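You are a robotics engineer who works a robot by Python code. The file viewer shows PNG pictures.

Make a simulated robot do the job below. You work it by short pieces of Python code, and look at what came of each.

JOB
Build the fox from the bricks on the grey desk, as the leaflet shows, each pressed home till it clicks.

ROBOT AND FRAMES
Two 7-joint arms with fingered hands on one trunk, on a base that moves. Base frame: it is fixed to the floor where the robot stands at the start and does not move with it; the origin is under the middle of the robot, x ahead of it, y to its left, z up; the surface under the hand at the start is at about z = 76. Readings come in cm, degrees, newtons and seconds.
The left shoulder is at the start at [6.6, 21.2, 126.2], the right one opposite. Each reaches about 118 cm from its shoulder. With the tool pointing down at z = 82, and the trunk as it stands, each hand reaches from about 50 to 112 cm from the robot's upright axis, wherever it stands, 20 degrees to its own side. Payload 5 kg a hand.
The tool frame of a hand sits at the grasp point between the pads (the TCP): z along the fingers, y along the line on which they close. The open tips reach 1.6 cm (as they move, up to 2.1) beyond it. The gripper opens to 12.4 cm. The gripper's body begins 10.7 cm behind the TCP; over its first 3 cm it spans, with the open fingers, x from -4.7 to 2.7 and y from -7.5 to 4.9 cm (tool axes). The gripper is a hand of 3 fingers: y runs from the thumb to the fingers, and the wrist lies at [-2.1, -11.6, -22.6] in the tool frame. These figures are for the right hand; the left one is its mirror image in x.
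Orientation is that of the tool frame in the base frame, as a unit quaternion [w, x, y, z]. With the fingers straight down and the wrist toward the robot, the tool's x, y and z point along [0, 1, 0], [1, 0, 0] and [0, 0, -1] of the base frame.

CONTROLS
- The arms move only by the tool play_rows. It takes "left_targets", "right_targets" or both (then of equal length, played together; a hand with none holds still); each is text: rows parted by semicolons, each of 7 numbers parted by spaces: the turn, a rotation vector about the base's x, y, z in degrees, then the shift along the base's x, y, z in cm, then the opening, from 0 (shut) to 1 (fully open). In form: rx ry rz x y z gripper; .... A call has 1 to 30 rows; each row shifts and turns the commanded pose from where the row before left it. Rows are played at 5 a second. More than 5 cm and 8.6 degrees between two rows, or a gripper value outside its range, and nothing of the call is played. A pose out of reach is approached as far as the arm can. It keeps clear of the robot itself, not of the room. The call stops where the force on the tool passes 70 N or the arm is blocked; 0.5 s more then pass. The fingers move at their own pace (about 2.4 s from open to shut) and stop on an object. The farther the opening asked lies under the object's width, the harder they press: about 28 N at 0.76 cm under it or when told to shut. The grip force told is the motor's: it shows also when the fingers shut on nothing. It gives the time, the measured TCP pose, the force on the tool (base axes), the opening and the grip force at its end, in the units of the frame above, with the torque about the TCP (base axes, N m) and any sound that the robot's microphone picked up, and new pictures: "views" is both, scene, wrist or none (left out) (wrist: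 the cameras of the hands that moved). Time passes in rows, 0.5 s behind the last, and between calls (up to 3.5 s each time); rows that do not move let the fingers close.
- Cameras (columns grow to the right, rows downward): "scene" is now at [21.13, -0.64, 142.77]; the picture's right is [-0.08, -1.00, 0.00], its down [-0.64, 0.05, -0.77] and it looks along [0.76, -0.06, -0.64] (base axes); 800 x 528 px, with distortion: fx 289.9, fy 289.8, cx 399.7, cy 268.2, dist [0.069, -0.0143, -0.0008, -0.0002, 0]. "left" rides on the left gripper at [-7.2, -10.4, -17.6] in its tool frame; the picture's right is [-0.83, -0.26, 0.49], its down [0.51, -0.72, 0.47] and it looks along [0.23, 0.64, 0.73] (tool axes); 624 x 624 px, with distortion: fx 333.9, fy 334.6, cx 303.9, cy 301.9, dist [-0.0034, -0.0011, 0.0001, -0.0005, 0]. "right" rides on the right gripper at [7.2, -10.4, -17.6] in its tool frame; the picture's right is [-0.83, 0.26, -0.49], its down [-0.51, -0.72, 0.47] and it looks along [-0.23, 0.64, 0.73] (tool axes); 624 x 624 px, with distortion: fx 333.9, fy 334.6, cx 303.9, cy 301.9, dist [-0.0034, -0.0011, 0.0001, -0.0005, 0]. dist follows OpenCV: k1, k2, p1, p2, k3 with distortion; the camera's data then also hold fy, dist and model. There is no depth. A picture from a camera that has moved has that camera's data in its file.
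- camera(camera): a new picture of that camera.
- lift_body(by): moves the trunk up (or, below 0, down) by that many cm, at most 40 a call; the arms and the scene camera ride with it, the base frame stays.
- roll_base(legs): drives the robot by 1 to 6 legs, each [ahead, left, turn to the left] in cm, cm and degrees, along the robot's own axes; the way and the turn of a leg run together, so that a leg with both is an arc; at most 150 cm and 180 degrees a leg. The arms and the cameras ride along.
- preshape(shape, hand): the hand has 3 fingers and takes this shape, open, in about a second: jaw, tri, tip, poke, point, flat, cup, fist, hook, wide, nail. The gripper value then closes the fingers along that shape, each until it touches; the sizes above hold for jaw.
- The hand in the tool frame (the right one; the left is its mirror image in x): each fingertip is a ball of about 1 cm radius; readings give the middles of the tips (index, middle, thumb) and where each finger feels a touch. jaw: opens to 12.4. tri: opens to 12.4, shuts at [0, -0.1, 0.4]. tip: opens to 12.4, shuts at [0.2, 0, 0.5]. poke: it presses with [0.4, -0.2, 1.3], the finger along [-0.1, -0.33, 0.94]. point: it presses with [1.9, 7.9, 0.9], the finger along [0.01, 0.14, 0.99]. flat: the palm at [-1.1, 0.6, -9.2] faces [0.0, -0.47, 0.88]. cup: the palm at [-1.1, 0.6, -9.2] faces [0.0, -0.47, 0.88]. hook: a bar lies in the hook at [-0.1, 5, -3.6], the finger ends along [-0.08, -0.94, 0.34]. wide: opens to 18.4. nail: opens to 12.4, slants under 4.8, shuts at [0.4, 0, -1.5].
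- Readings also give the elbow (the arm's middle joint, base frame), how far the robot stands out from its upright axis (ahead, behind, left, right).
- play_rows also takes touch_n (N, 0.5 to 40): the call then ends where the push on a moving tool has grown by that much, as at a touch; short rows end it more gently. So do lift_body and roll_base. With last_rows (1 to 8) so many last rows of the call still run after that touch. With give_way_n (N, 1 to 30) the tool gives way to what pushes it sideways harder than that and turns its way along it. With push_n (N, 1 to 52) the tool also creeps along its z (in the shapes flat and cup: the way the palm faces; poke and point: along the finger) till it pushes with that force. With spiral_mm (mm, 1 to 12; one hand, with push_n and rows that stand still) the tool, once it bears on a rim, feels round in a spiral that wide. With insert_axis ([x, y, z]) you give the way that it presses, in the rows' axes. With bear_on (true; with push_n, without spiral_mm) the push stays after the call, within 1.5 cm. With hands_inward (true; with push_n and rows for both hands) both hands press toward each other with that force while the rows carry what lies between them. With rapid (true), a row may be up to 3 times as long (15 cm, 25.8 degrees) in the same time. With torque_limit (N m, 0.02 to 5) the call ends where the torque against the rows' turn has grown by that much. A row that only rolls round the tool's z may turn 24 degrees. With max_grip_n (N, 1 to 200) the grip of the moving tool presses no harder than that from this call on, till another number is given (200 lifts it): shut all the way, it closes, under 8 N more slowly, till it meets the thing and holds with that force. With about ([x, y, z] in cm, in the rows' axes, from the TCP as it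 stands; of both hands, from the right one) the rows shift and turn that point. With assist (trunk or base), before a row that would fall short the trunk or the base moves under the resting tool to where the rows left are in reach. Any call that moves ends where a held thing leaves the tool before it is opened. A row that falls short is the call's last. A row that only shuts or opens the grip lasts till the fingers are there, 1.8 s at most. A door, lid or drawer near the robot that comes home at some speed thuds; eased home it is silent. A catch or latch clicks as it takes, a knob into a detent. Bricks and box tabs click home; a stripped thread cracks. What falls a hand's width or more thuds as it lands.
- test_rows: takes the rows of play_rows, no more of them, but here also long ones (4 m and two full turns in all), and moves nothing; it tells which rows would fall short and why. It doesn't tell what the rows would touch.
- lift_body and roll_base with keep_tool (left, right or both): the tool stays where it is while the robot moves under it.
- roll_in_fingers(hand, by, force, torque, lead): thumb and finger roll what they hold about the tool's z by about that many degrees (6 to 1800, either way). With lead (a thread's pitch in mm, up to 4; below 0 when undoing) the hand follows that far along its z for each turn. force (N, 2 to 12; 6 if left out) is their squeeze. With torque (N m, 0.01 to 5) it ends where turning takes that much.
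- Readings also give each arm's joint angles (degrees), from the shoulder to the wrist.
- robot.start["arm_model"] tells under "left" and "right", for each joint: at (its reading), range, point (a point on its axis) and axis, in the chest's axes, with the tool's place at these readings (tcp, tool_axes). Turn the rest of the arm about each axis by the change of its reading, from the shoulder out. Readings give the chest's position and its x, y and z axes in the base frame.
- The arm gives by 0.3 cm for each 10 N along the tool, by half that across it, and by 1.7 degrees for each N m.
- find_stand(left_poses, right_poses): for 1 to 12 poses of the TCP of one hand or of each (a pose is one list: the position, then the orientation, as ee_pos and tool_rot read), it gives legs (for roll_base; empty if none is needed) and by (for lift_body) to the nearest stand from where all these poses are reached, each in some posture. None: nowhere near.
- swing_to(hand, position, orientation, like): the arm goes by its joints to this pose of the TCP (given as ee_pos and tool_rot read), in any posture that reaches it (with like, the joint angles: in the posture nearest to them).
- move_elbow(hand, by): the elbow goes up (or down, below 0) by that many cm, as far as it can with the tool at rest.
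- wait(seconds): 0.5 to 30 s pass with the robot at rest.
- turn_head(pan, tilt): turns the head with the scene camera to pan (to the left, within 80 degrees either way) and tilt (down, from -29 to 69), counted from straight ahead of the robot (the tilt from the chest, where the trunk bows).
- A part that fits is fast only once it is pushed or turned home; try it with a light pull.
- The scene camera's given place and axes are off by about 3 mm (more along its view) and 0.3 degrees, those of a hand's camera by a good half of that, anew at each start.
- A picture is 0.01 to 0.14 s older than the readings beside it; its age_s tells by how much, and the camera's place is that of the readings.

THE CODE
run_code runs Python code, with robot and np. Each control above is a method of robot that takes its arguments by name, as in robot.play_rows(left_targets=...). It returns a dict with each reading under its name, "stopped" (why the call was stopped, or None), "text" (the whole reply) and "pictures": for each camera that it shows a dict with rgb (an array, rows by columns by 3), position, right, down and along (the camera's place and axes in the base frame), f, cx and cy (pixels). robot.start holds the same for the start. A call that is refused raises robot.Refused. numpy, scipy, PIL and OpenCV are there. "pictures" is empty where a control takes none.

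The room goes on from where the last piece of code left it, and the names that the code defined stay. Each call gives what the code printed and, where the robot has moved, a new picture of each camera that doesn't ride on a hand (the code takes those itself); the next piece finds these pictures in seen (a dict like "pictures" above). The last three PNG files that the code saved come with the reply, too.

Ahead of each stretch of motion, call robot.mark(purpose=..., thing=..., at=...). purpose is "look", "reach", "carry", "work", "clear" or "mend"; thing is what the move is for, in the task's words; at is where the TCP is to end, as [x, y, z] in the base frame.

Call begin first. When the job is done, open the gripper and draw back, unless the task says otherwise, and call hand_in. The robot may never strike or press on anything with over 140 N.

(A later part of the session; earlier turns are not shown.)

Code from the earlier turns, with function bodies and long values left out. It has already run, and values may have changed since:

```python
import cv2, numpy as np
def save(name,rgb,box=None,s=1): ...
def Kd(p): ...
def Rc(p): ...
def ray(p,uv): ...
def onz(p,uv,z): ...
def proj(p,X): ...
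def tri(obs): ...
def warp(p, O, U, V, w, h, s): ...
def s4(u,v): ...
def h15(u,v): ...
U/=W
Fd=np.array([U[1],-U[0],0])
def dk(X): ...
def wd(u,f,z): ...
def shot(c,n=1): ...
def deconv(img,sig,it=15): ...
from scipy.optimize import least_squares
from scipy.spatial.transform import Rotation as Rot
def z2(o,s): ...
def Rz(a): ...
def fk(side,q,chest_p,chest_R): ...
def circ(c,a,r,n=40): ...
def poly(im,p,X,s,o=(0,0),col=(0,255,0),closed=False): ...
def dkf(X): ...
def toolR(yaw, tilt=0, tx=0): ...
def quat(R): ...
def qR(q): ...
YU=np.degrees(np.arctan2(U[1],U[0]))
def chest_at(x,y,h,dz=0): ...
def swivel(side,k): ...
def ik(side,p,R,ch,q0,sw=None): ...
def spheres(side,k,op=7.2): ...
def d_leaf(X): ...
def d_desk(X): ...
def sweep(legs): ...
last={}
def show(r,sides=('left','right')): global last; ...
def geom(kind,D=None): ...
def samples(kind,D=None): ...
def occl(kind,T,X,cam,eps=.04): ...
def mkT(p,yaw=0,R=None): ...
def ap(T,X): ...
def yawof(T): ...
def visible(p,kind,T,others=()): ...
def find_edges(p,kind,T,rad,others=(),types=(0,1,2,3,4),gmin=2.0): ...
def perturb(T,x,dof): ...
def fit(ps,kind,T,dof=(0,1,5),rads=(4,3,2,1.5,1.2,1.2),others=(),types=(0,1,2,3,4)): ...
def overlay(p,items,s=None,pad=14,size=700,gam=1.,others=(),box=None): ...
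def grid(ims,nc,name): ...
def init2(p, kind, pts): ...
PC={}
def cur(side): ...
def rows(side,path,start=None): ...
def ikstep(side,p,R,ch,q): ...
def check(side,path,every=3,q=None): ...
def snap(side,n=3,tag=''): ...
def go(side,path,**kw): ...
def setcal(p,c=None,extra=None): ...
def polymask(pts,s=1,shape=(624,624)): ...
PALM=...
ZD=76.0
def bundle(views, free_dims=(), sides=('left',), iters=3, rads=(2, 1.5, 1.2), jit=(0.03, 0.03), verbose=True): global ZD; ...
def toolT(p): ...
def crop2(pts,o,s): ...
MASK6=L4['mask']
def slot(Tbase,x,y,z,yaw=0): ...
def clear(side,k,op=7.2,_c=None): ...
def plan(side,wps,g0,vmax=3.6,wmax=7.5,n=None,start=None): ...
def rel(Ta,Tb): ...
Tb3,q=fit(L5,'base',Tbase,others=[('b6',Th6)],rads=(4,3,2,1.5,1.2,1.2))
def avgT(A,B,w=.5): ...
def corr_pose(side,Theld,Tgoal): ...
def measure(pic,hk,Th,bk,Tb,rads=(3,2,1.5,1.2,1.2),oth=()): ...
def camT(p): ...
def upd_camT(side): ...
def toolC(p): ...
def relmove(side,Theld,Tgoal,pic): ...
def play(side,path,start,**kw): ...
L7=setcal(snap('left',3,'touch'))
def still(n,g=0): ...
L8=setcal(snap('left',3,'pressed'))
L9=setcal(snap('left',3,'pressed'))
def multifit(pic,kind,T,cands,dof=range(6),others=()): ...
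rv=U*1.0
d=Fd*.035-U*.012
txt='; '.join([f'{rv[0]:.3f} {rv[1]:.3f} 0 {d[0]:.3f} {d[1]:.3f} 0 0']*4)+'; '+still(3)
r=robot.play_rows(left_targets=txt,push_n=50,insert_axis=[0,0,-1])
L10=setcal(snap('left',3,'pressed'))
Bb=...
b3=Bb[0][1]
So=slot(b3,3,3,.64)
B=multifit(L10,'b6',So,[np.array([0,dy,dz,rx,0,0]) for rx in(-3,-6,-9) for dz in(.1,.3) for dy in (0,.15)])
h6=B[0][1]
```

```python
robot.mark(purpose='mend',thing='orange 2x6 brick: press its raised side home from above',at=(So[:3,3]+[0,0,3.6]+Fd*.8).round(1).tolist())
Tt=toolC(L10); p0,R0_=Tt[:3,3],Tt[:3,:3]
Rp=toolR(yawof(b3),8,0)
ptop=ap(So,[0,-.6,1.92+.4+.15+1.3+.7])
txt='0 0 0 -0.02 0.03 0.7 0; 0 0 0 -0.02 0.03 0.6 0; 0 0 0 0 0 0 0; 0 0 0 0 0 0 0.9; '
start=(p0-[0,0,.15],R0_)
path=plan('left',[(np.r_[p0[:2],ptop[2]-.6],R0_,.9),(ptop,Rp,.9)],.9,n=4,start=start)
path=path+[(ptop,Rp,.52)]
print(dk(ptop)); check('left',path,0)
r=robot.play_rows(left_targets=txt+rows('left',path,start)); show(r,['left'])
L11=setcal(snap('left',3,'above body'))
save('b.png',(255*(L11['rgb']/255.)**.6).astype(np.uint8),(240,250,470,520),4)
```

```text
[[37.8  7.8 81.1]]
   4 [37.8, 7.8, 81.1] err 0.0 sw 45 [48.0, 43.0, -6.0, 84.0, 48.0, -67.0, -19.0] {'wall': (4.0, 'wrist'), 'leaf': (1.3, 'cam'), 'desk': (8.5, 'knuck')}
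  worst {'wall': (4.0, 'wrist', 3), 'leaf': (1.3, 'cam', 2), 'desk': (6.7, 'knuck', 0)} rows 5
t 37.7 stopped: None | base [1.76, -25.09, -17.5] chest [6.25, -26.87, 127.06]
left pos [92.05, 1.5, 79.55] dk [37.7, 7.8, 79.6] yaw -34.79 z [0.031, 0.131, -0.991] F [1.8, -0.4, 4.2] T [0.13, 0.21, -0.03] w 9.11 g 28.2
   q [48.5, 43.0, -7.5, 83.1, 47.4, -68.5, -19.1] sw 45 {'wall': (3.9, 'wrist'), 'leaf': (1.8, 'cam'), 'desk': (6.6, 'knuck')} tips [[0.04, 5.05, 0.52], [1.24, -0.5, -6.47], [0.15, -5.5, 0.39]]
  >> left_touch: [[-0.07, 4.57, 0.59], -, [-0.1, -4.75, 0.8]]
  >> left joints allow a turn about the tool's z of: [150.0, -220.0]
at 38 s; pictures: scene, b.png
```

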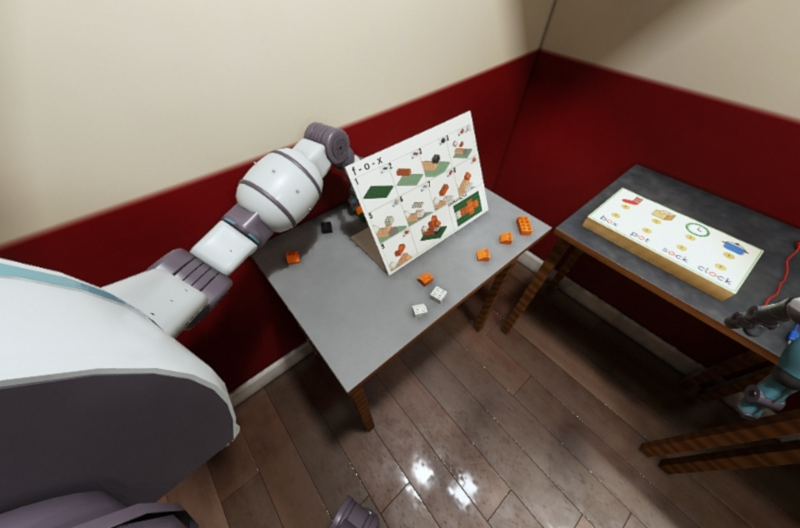

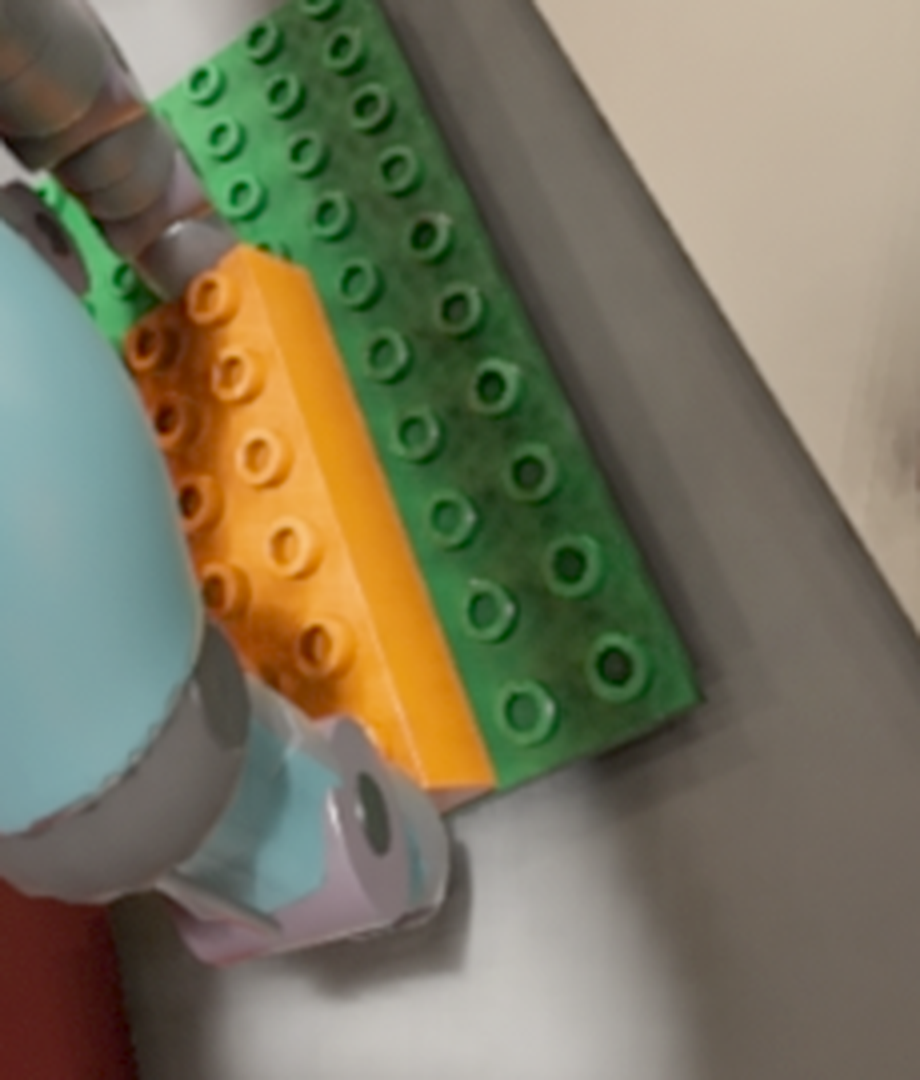

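```python
L11['mask']=polymask([np.array(PALM)/2,crop2([(0,200),(130,350),(205,620),(310,715),(360,715),(450,830),(440,910),(200,970),(0,900)],(240,250),4),crop2([(0,0),(100,0),(235,240),(170,300),(0,190)],(240,250),4)])
def refit_base(pic,T,oth,wide=True):
    c=[np.array([dx,dy,0,0,0,0]) for dx in((0,-.25,.25) if wide else (0,)) for dy in((0,-.25,.25) if wide else (0,))]
    Bb=multifit(pic,'base',T,c,dof=(0,1,5),others=oth); print('base',round(Bb[0][0],1),rel(T,Bb[0][1]),Bb[0][2]); return Bb[0][1]
b3=refit_base(L11,b3,[('b6',So)]); So=slot(b3,3,3,.64)
B=multifit(L11,'b6',So,[np.array([0,0,dz,rx,0,0]) for rx in(0,-3,-6) for dz in(.1,.35)])
for sc,T,q in B[:3]: print(round(sc,1),rel(So,T),q)
h6=B[0][1]; print('tips in brick frame',ap(np.linalg.inv(h6)@toolC(L11),last['left_fingertips']).round(2))
print('touch in slot frame',ap(np.linalg.inv(So)@toolC(L11),[[-0.07, 4.57, 0.59],[-0.1, -4.75, 0.8]]).round(2))
grid([overlay(L11,[('b6',h6),('base',b3)],gam=.6,size=900)],1,'a.png')
```

```text
base 179.1 (array([-0.29 , -0.352,  0.   ]), array([ 0. ,  0. , -0.9])) (647, 0.53)
228.7 (array([-0.137, -0.024,  0.436]), array([-5.34, -1.17, -1.37])) (316, 0.27)
228.4 (array([-0.141, -0.026,  0.439]), array([-5.34, -1.11, -1.34])) (317, 0.27)
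227.8 (array([-0.138, -0.026,  0.439]), array([-5.35, -1.15, -1.36])) (316, 0.27)
tips in brick frame [[ 5.39 -0.28  1.68]
 [ 0.33 -0.85  9.11]
 [-5.13 -0.63  2.51]]
touch in slot frame [[ 4.73 -0.37  2.19]
 [-4.59 -0.49  2.41]]
at 38 s; pictures: a.png
```

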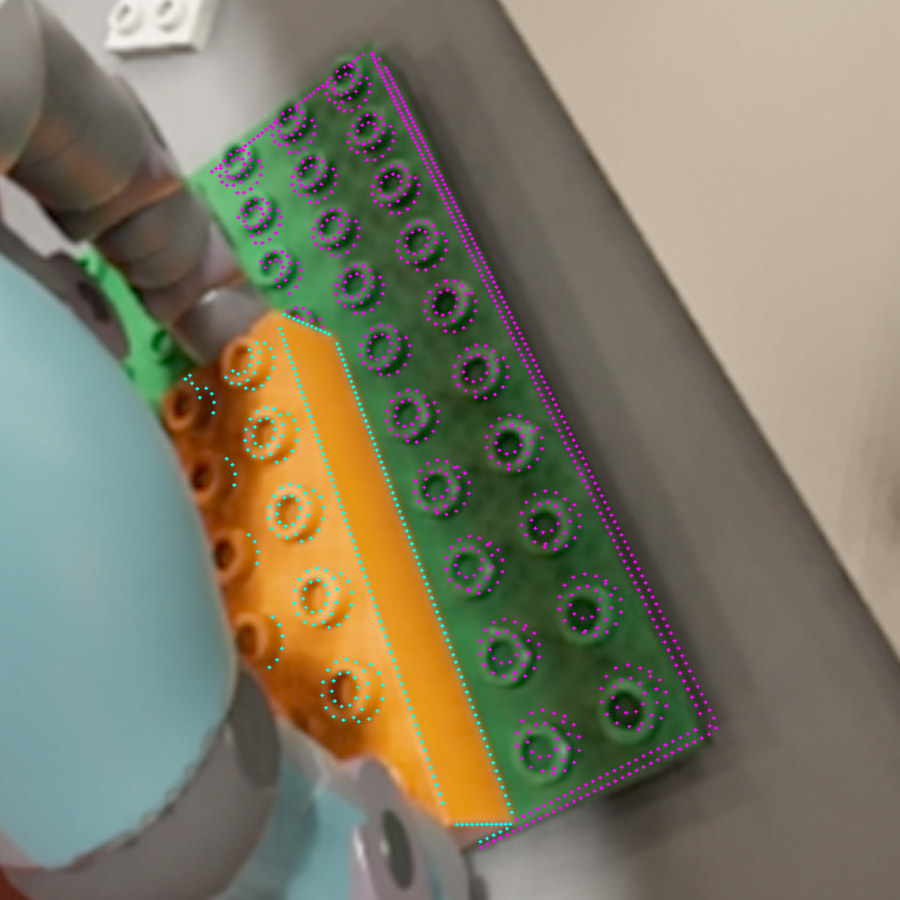

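```python
def pnp(pic,T0,pts):
    f=lambda x:(proj(pic,ap(perturb(T0,x,range(6)),[a for a,b in pts]))-[b for a,b in pts]).ravel()
    r=least_squares(f,np.zeros(6)); print('pnp res',np.abs(r.fun).max().round(2)); return perturb(T0,r.x,range(6))
c4=z2((240,250),4); stud=lambda i,j:((i-4.5)*1.6,(j-2.5)*1.6,1.02)
pts=[(stud(i,0),c4(*q)) for i,q in enumerate([(616,664),(572,564),(529,472),(493,385),(457,307),(427,235),(397,169),(369,106),(341,48)])]
pts+=[(stud(i,1),c4(*q)) for i,q in enumerate([(525,712),(485,609),(449,518),(414,433),(383,354),(355,282),(328,214),(303,152),(280,94),(258,39)])]
pts+=[(stud(7,2),c4(241,194)),(stud(8,2),c4(221,136)),(stud(9,2),c4(203,81))]
Tq=pnp(L11,b3,pts); b6,q=fit(L11,'base',Tq,dof=range(6),others=[('b6',h6)],rads=(2,1.5,1.2,1.2)); print(q,rel(Tb3,b6))
print('brick vs slot',rel(slot(b6,3,3,.64),h6))
print('plate corners',dk(ap(b6,[[-8,-4.8,0],[8,-4.8,0],[8,4.8,0],[-8,4.8,0]])))
grid([overlay(L11,[('b6',h6),('base',b6)],gam=.6,size=900)],1,'a.png')
```

```text
pnp res 0.42
(875, 0.4) (array([-0.222, -0.372,  0.291]), array([ 0.67, -1.38, -1.98]))
brick vs slot (array([-0.044, -0.047,  0.223]), array([-6.02,  0.13,  0.18]))
plate corners [[32.5 12.1 76.1]
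 [48.5 12.6 76.4]
 [48.8  3.  76.6]
 [32.8  2.6 76.2]]
at 38 s; pictures: a.png
```

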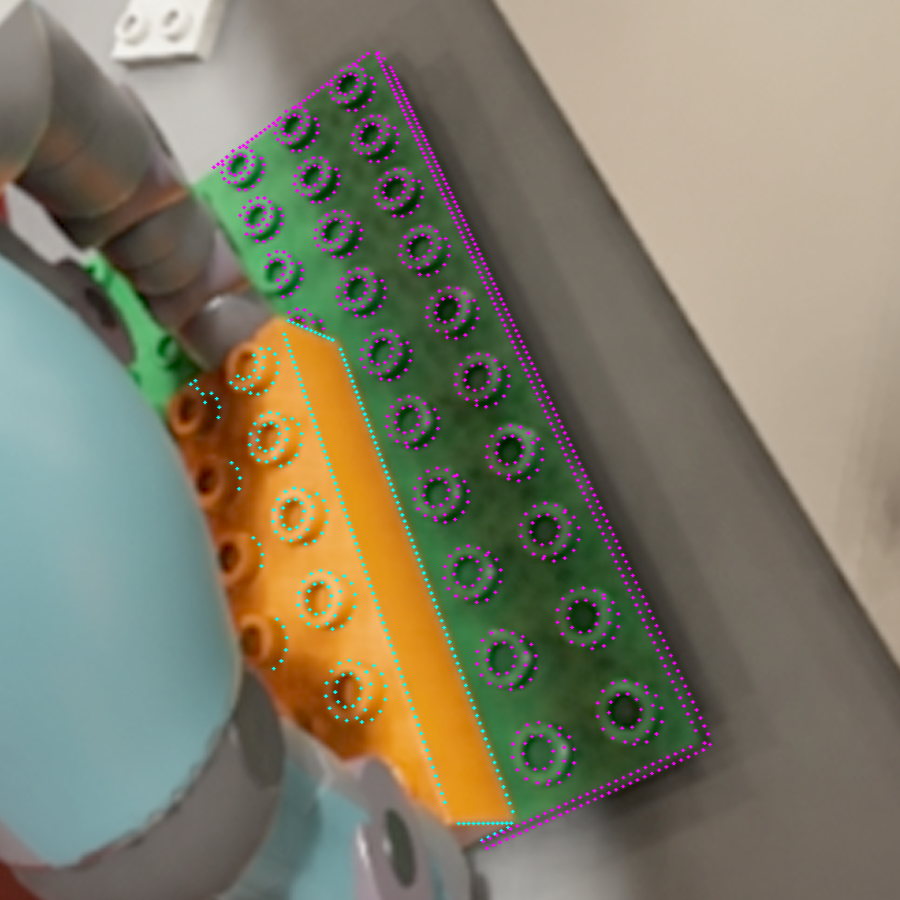

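```python
bflat=mkT([*b6[:2,3],ZD],yawof(b6)); So=slot(bflat,3,3,.64)
Tt=toolC(L11); start=(Tt[:3,3]-[0,0,.15],Tt[:3,:3])
Rp=toolR(yawof(bflat),5,0); ptop=ap(So,[0.1,-.7,4.5])
path=[(start[0],start[1],.9)]+plan('left',[(ptop,Rp,.9)],.9,n=3,start=start)+[(ptop,Rp,.53)]
check('left',path,0)
r=play('left',path,start)
L12=setcal(snap('left',3,'above body'))
save('b.png',(255*(L12['rgb']/255.)**.6).astype(np.uint8),(240,250,470,520),4)
print('tips in slot frame',ap(np.linalg.inv(So)@toolC(L12),last['left_fingertips']).round(2))
```

```text
4 [37.5, 8.2, 81.2] err 0.0 sw 45 [47.0, 44.0, -5.0, 84.0, 52.0, -68.0, -22.0] {'wall': (2.7, 'wrist'), 'leaf': (1.9, 'cam'), 'desk': (8.6, 'knuck')}
  worst {'wall': (2.7, 'wrist', 3), 'leaf': (1.9, 'cam', 0), 'desk': (6.5, 'knuck', 0)} rows 5
t 42.3 stopped: None | base [1.76, -25.09, -17.5] chest [6.3, -26.85, 127.05]
left pos [91.57, 1.41, 81.08] dk [37.4, 8.1, 81.1] yaw -36.71 z [0.047, 0.066, -0.997] F [-0.5, 0.4, -0.1] T [0.01, 0.01, 0.02] w 6.55 g 0.0
   q [47.4, 43.8, -5.1, 83.9, 52.4, -68.0, -21.6] sw 45 {'wall': (2.6, 'wrist'), 'leaf': (2.0, 'cam'), 'desk': (8.5, 'knuck')} tips [[-0.01, 4.32, 0.54], [1.3, -0.46, -5.65], [-0.03, -4.34, 0.34]]
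  >> left joints allow a turn about the tool's z of: [150.0, -230.0]
tips in slot frame [[ 4.2  -0.63  3.96]
 [-0.58  0.15 10.23]
 [-4.46 -0.7   4.15]]
at 42 s; pictures: scene, b.png
```

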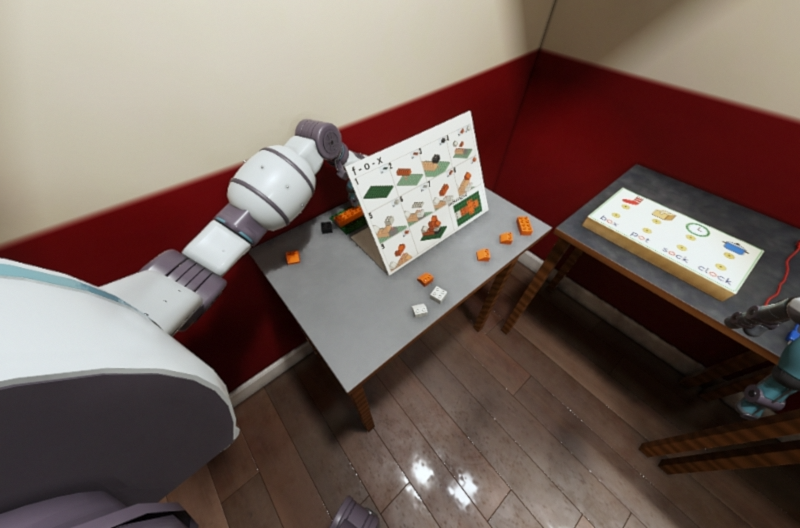

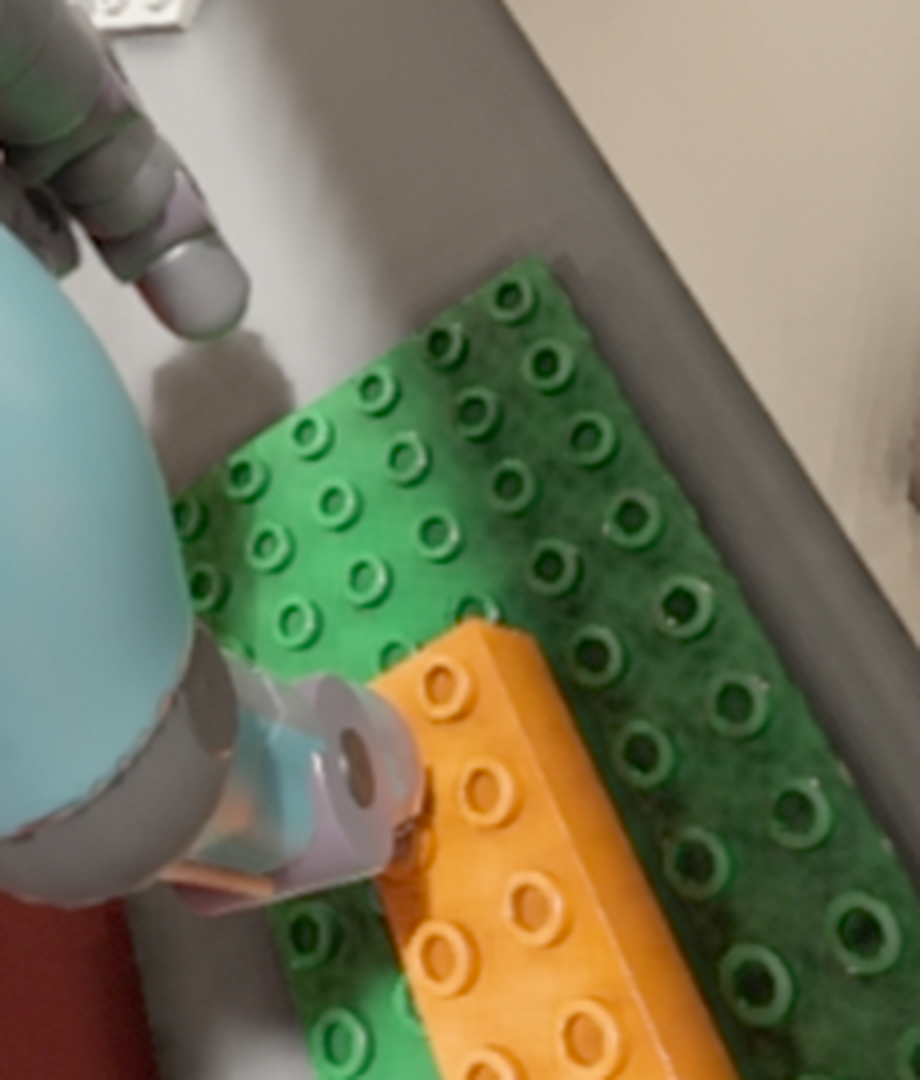

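```python
save('l.png',(255*(L12['rgb']/255.)**.6).astype(np.uint8),None,2)
S3=shot('scene',4); save('s.png',(255*(S3['rgb']/255.)**.6).astype(np.uint8),(280,160,400,270),9)
print(r['text'])
```

```text
t: 42.3
left_ee_pos: [91.57, 1.41, 81.08]
left_tool_rot: [-0.019, 0.893, 0.448, 0.036]
left_contact_force: [-0.5, 0.4, -0.1]
left_ft_torque: [0.01, 0.01, 0.02]
left_width: 6.55
left_grasp_force: 0.0
left_shape: tip
left_fingertips: [[-0.01, 4.32, 0.54], [1.3, -0.46, -5.65], [-0.03, -4.34, 0.34]]
left_joint angles: [47.4, 43.8, -5.1, 83.9, 52.4, -68.0, -21.6]
left_elbow: [40.12, 18.88, 95.44]
right_ee_pos: [49.23, -71.28, 97.93]
right_tool_rot: [0.0, 0.808, 0.589, 0.001]
right_contact_force: [0.1, 0.0, 0.3]
right_ft_torque: [-0.02, 0.01, 0.0]
right_width: 12.37
right_grasp_force: 0.1
right_shape: jaw
right_fingertips: [[0.89, 7.14, 0.38], [-1.65, 7.2, 0.51], [-0.02, -7.23, 0.15]]
right_joint angles: [55.0, 65.7, -29.8, 133.9, -133.3, 83.2, -128.3]
right_elbow: [1.21, -92.01, 109.42]
left joints allow a turn about the tool's z of: [150.0, -230.0]
trunk travel left (down, up): [-45.5, 10.9]
robot x, y, heading: [1.76, -25.09, -17.5]
stands out: [83.8, 26.0, 65.0, 73.4]
chest position: [6.3, -26.85, 127.05]
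chest axes: [[0.8612, -0.2773, -0.426], [0.3065, 0.9519, 0.0], [0.4055, -0.1305, 0.9047]]
head pan, tilt: [32.0, 51.9]
at 42 s; pictures: l.png, s.png
```

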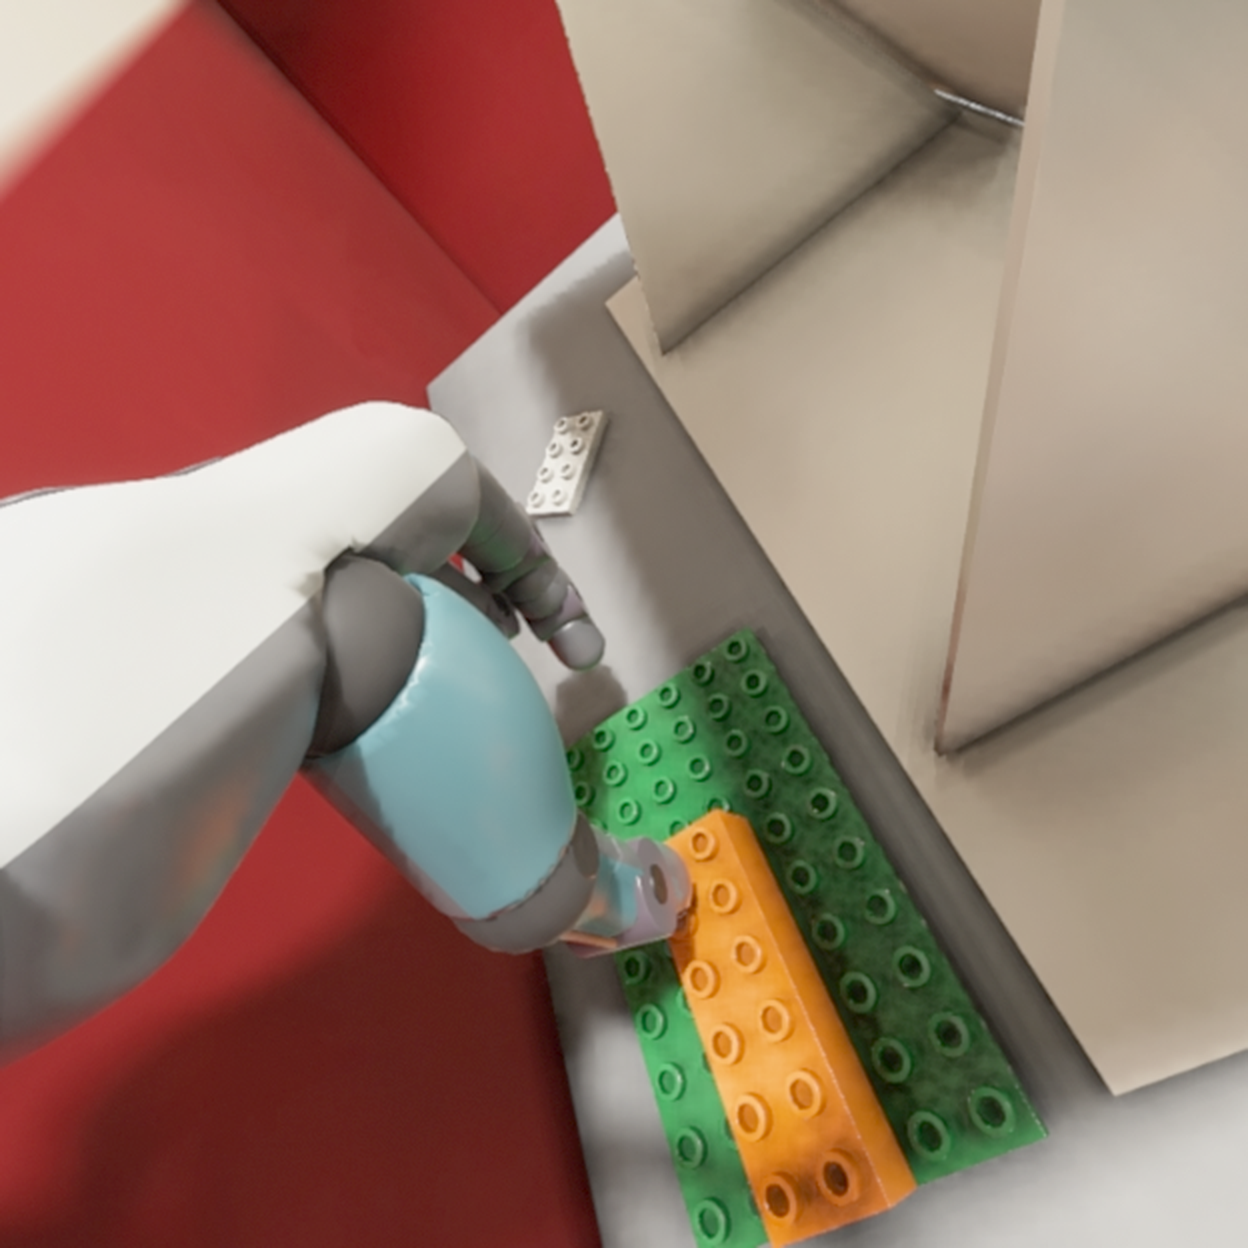

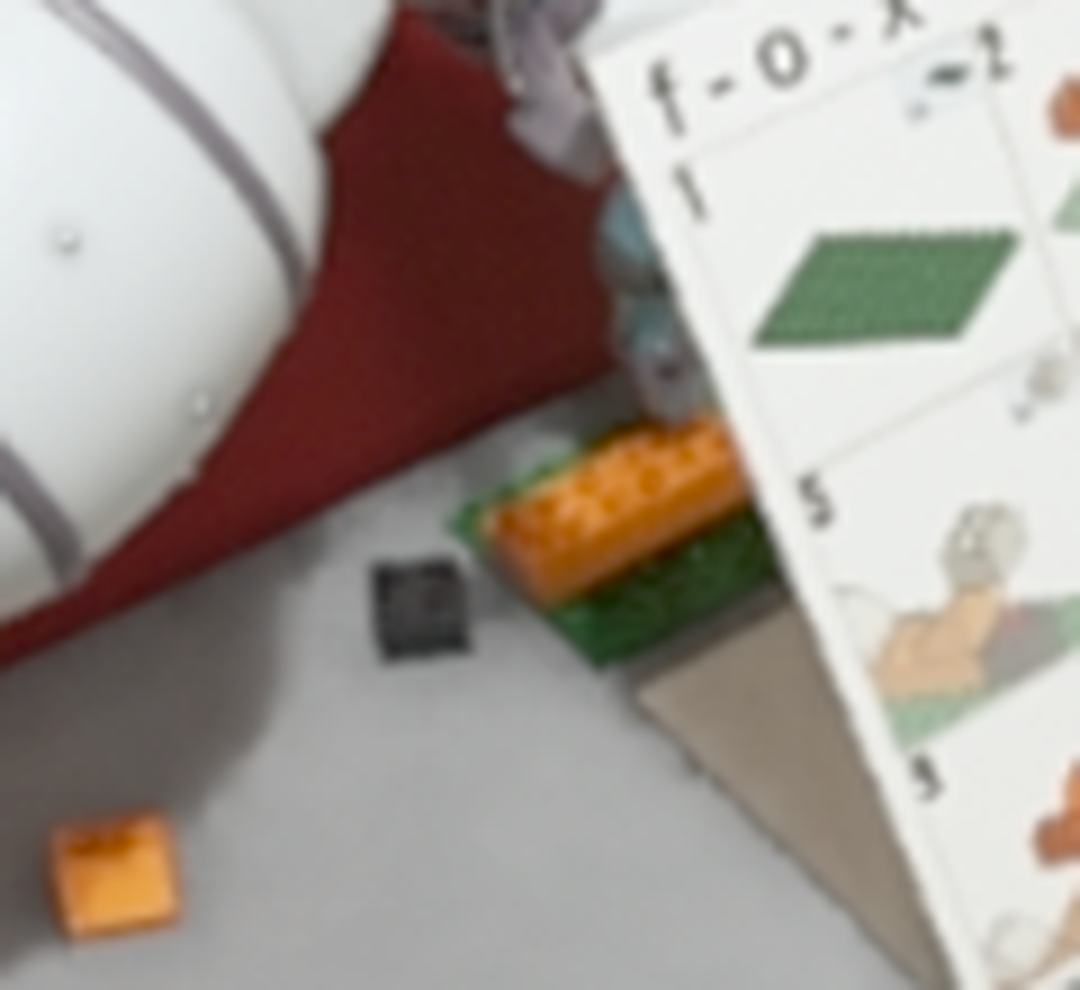

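```python
c2=z2((0,0),2)
L12['mask']=polymask([PALM,[(580,820),(660,835),(695,880),(690,930),(580,960),(550,930)],[(470,450),(530,510),(605,640),(590,672),(470,570)]],2)
pts=[(stud(i,0),c2(*q)) for i,q in enumerate([(989,1108),(946,1032),(909,965),(877,904),(847,850),(819,801),(794,757),(773,716),(753,680),(735,646)])]+[(stud(0,1),c2(925,1134)),(stud(9,5),c2(572,758)),(stud(0,4),c2(708,1221))]
Tq=pnp(L12,bflat,pts); hq=slot(Tq,3,3,.64)@mkT([-.04,-.04,.22],R=Rot.from_rotvec(np.radians([-6,0,0])).as_matrix())
b6,q=fit(L12,'base',Tq,dof=range(6),others=[('b6',hq)],rads=(2,1.5,1.2,1.2)); print(q,dk(b6[:3,3]),b6[:3,2],yawof(b6)-YU)
b3,q=fit(L12,'base',mkT([*b6[:2,3],ZD],yawof(b6)),others=[('b6',hq)],rads=(2,1.5,1.2,1.2)); print(q,rel(b3,b6))
So=slot(b6,3,3,.64)
B=multifit(L12,'b6',So,[np.array([0,0,dz,rx,0,0]) for rx in(0,-3,-6) for dz in(.1,.3)])
for sc,T,q in B[:2]: print(round(sc,1),rel(So,T),q)
h6=B[0][1]
grid([overlay(L12,[('b6',h6),('base',b6)],gam=.6,size=900)],1,'a.png')
grid([overlay(S3,[PC['black']],size=400),overlay(S3,[PC['sB']],size=400)],2,'b.png')
```

```text
pnp res 6.67
(949, 0.59) [[32.6  8.7 77.4]] [ 0.05316912 -0.19486425  0.97938806] 1.9875258605363726
(814, 0.58) (array([-0.053, -0.005,  1.397]), array([ 7.64,  8.8 , -0.17]))
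88.2 (array([-0.012,  0.043,  0.46 ]), array([-1.48,  0.07,  1.75])) (199, 0.4)
87.8 (array([ 0.04 , -0.002,  0.285]), array([-3.44, -2.45,  1.16])) (202, 0.42)
at 42 s; pictures: a.png, b.png
```

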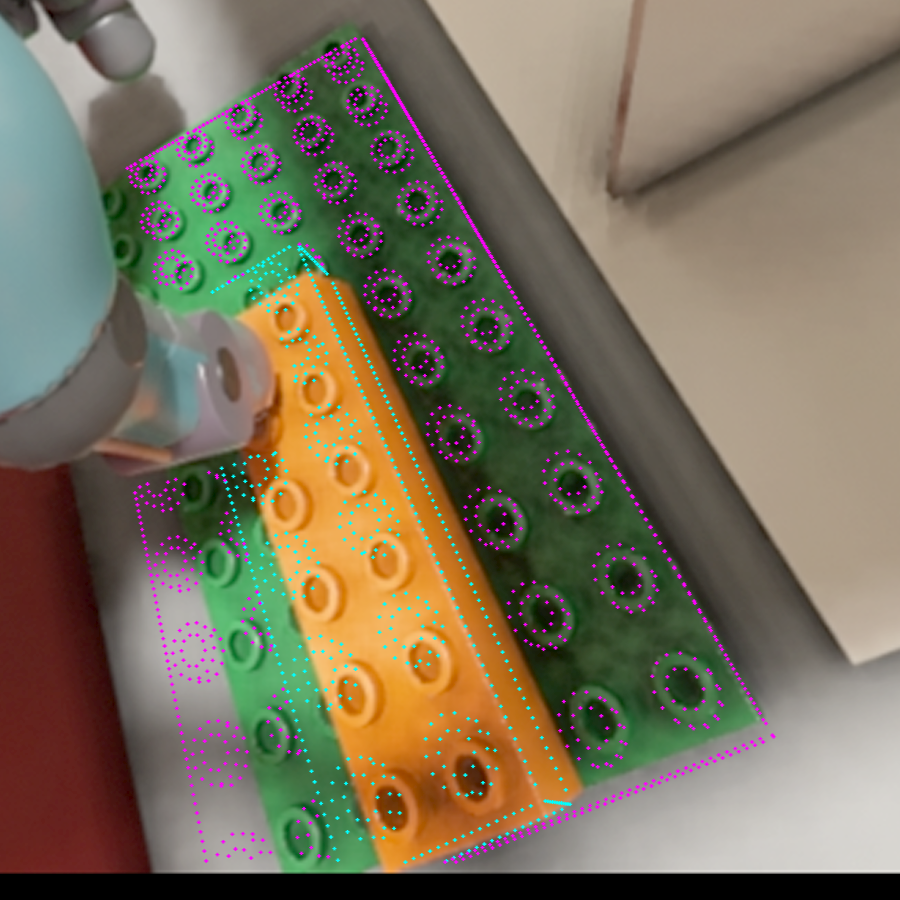

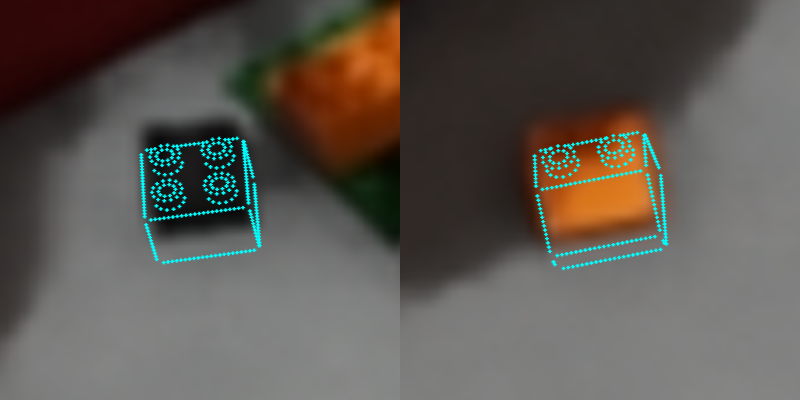

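```python
pts[-1]=(stud(0,5),c2(708,1221))
Tq=pnp(L12,bflat,pts); hq=slot(Tq,3,3,.64)@mkT([-.04,-.04,.22],R=Rot.from_rotvec(np.radians([-6,0,0])).as_matrix())
b6,q=fit(L12,'base',Tq,dof=range(6),others=[('b6',hq)],rads=(2,1.5,1.2,1.2)); print(q,dk(b6[:3,3]),b6[:3,3],b6[:3,2],yawof(b6)-YU)
b3,q=fit(L12,'base',mkT([*b6[:2,3],ZD],yawof(b6)),others=[('b6',hq)],rads=(2,1.5,1.2,1.2)); print(q,rel(b3,b6))
So=slot(b6,3,3,.64)
B=multifit(L12,'b6',So,[np.array([0,0,dz,rx,0,0]) for rx in(0,-3,-6) for dz in(.1,.3)])
for sc,T,q in B[:2]: print(round(sc,1),rel(So,T),q)
h6=B[0][1]
grid([overlay(L12,[('b6',h6),('base',b6)],gam=.6,size=900)],1,'a.png')
```

```text
pnp res 0.7
(1355, 0.42) [[32.9  8.6 76.1]] [87.58056222  3.63616819 76.11905552] [-2.46878987e-03 -1.20316785e-04  9.99996945e-01] 0.728493898922892
(1340, 0.52) (array([-0.036, -0.038,  0.106]), array([ 0.09, -0.11,  0.07]))
355.9 (array([-0.006, -0.005,  0.199]), array([-4.35,  0.02, -0.01])) (523, 0.35)
355.5 (array([-0.005, -0.005,  0.197]), array([-4.36,  0.  , -0.02])) (523, 0.35)
at 42 s; pictures: a.png
```

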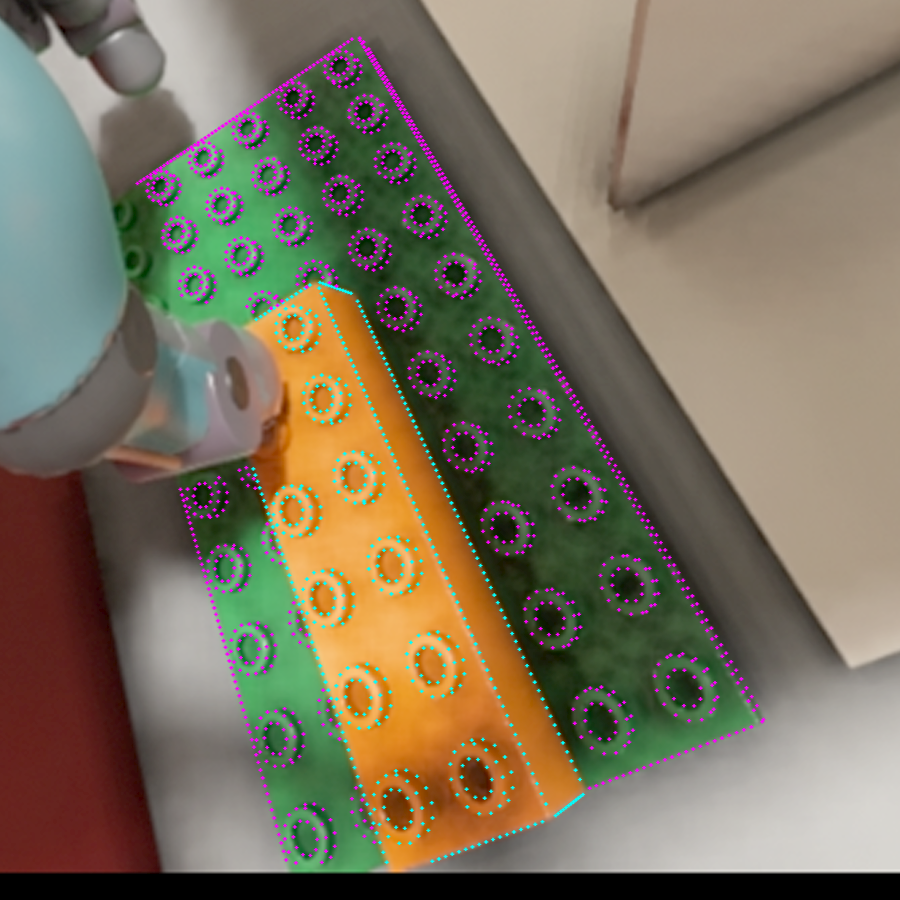

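```python
Tt=toolC(L12); start=(Tt[:3,3],Tt[:3,:3])
Rp=toolR(yawof(b6),5,0); ptop=ap(So,[0.05,-.68,4.0])
path=plan('left',[(ptop+[0,0,.45]+U*1.0,Rp,.21),(ptop,Rp,.21)],.53,n=6,start=start)
check('left',path,0)
r=play('left',path,start)
L13=setcal(snap('left',2,'above body'))
print('tips in slot frame',ap(np.linalg.inv(So)@toolC(L13),last['left_fingertips']).round(2))
save('b.png',(255*(L13['rgb']/255.)**.6).astype(np.uint8),(240,250,470,520),4)
```

```text
5 [29.7, 9.3, 80.8] err 0.0 sw 50 [34.0, 48.0, 2.0, 95.0, 53.0, -67.0, -16.0] {'wall': (4.3, 'wrist'), 'leaf': (4.4, 'cam'), 'desk': (8.2, 'knuck')}
  worst {'wall': (2.8, 'wrist', 0), 'leaf': (1.3, 'cam', 1), 'desk': (8.2, 'knuck', 5)} rows 6
t 43.9 stopped: None | base [1.76, -25.09, -17.6] chest [6.25, -26.88, 127.06]
left pos [84.72, 4.74, 80.88] dk [29.9, 9.3, 80.9] yaw -34.93 z [0.054, 0.069, -0.996] F [1.8, -1.3, 5.0] T [-0.11, -0.16, -0.02] w 3.06 g 20.9
   q [34.0, 47.8, 2.3, 95.0, 53.9, -66.5, -17.0] sw 50 {'wall': (4.3, 'wrist'), 'leaf': (4.5, 'cam'), 'desk': (8.3, 'knuck')} tips [[-0.12, 2.44, 0.58], [1.3, -0.46, -5.65], [0.0, -2.63, 0.4]]
  >> left_touch: [[-0.33, 2.71, 1.61], -, -]
  >> left joints allow a turn about the tool's z of: [170.0, -240.0]
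tips in slot frame [[ 2.62 -0.82  3.58]
 [-0.32  0.08  9.89]
 [-2.45 -0.67  3.73]]
at 44 s; pictures: scene, b.png
```

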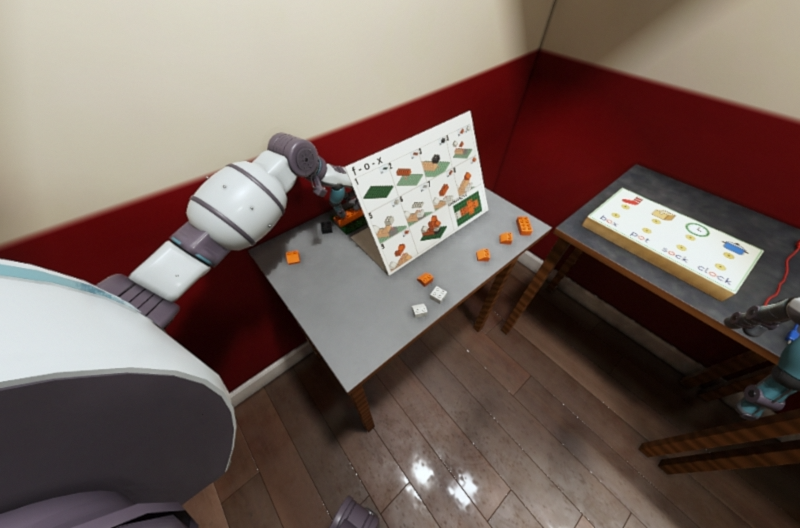

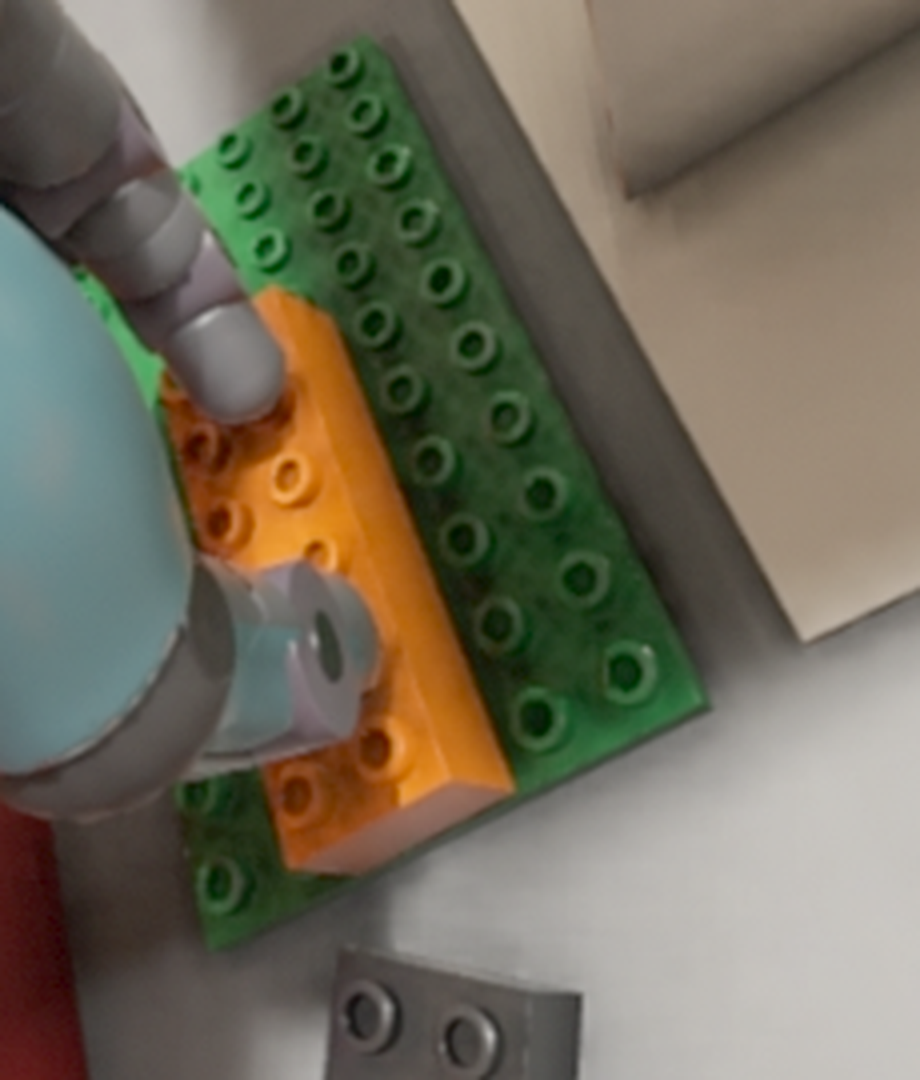

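```python
robot.mark(purpose='work',thing='press the orange 2x6 brick home (step 2)',at=[84.7,4.7,80.3])
r=robot.play_rows(left_targets=still(6,.21),push_n=45,insert_axis=[0,0,-1]); show(r,['left'])
L14=setcal(snap('left',3,'pressed body'))
L14['mask']=polymask([np.array(PALM)/2,crop2([(0,200),(190,540),(300,550),(385,630),(380,700),(340,760),(190,790),(0,830)],(240,250),4),crop2([(0,0),(100,0),(295,350),(280,425),(200,425),(0,200)],(240,250),4)])
b6n=multifit(L14,'base',b6,[np.array([dx,dy,0,0,0,0]) for dx in(0,.2,-.2) for dy in(0,.2,-.2)],others=[('b6',So)])[0]; print(b6n[0],rel(b6,b6n[1])); b6=b6n[1]; So=slot(b6,3,3,.64)
B=multifit(L14,'b6',So,[np.array([0,0,dz,rx,0,0]) for rx in(0,-3,3) for dz in(0,.2)])
for sc,T,q in B[:2]: print(round(sc,1),rel(So,T),q)
h6=B[0][1]
print('tips in slot frame',ap(np.linalg.inv(So)@toolC(L14),last['left_fingertips']).round(2))
grid([overlay(L14,[('b6',h6),('base',b6)],gam=.6,size=900)],1,'a.png')
```

```text
t 45.6 stopped: None | base [1.76, -25.09, -17.5] chest [5.83, -26.95, 127.07]
left pos [84.77, 4.59, 80.15] dk [30.0, 9.4, 80.2] yaw -34.81 z [0.066, 0.064, -0.996] F [-3.5, -6.7, 42.3] T [-0.02, 0.13, 0.01] w 2.46 g 0.1
   q [33.9, 47.3, 1.9, 94.1, 53.6, -65.1, -17.6] sw 50 {'wall': (4.4, 'wrist'), 'leaf': (4.7, 'cam'), 'desk': (7.7, 'knuck')} tips [[-0.29, 1.49, 0.28], [1.29, -0.47, -5.71], [-0.12, -1.69, 0.18]]
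  >> left_mean force: [-2.06, -4.54, 27.91]
  >> left_touch: [[-0.09, 1.85, 1.16], -, [-0.12, -2.1, 1.14]]
  >> right_mean force: [-0.13, -0.02, -0.12]
  >> left joints allow a turn about the tool's z of: [170.0, -240.0]
  >> heard: click
286.7475131699119 (array([-0.074,  0.188,  0.027]), array([0.39, 0.53, 0.71]))
87.7 (array([ 0.228,  0.045, -0.102]), array([-0.33, -4.49, -1.82])) (146, 0.3)
86.5 (array([ 0.072,  0.012, -0.008]), array([ 0.04, -2.2 , -0.9 ])) (152, 0.3)
tips in slot frame [[ 1.74 -1.23  3.11]
 [-0.36 -0.13  9.16]
 [-1.44 -1.02  3.14]]
at 46 s; pictures: scene, a.png
```

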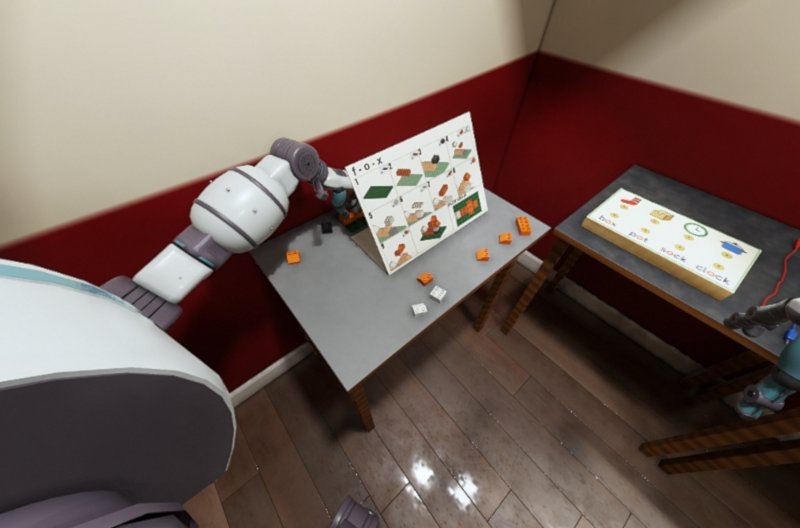

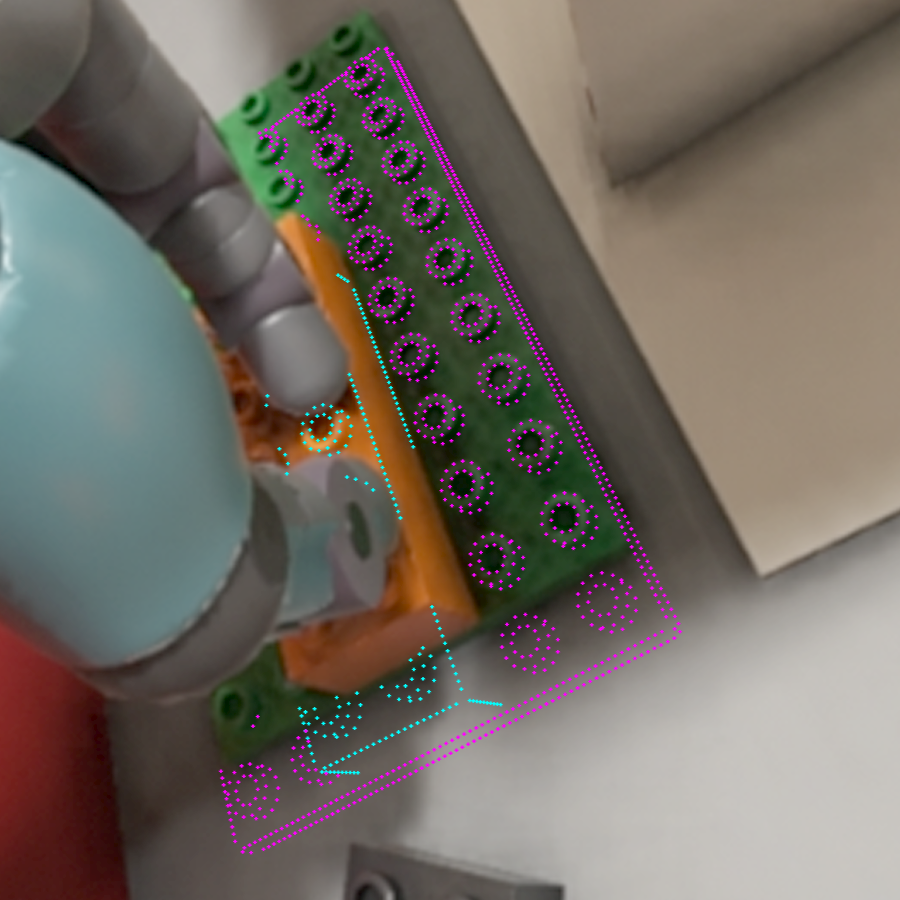

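```python
T0=b6@mkT([1.6,0,0]); b6,q=fit(L14,'base',T0,dof=range(6),others=[('b6',slot(T0,3,3,.64))],rads=(2,1.5,1.2,1.2)); print(q,dk(b6[:3,3]),b6[:3,3],b6[:3,2],yawof(b6)-YU); So=slot(b6,3,3,.64)
B=multifit(L14,'b6',So,[np.array([0,0,dz,rx,0,0]) for rx in(0,-3,3) for dz in(0,.2)])
for sc,T,q in B[:2]: print(round(sc,1),rel(So,T),q)
print('tips in slot frame',ap(np.linalg.inv(So)@toolC(L14),last['left_fingertips']).round(2))
grid([overlay(L14,[('b6',So),('base',b6)],gam=.6,size=900)],1,'a.png')
```

```text
(963, 0.37) [[34.4  8.4 76.1]] [88.9596728   2.94545926 76.13011386] [ 0.00148152 -0.0118983   0.99992812] 1.5007138091931367
112.3 (array([ 0.092,  0.064, -0.15 ]), array([-0.43, -0.56, -0.27])) (146, 0.24)
112.1 (array([ 0.086,  0.06 , -0.139]), array([-0.42, -0.52, -0.26])) (146, 0.25)
tips in slot frame [[ 0.13 -1.23  3.11]
 [-1.97 -0.12  9.16]
 [-3.05 -1.01  3.14]]
at 46 s; pictures: a.png
```

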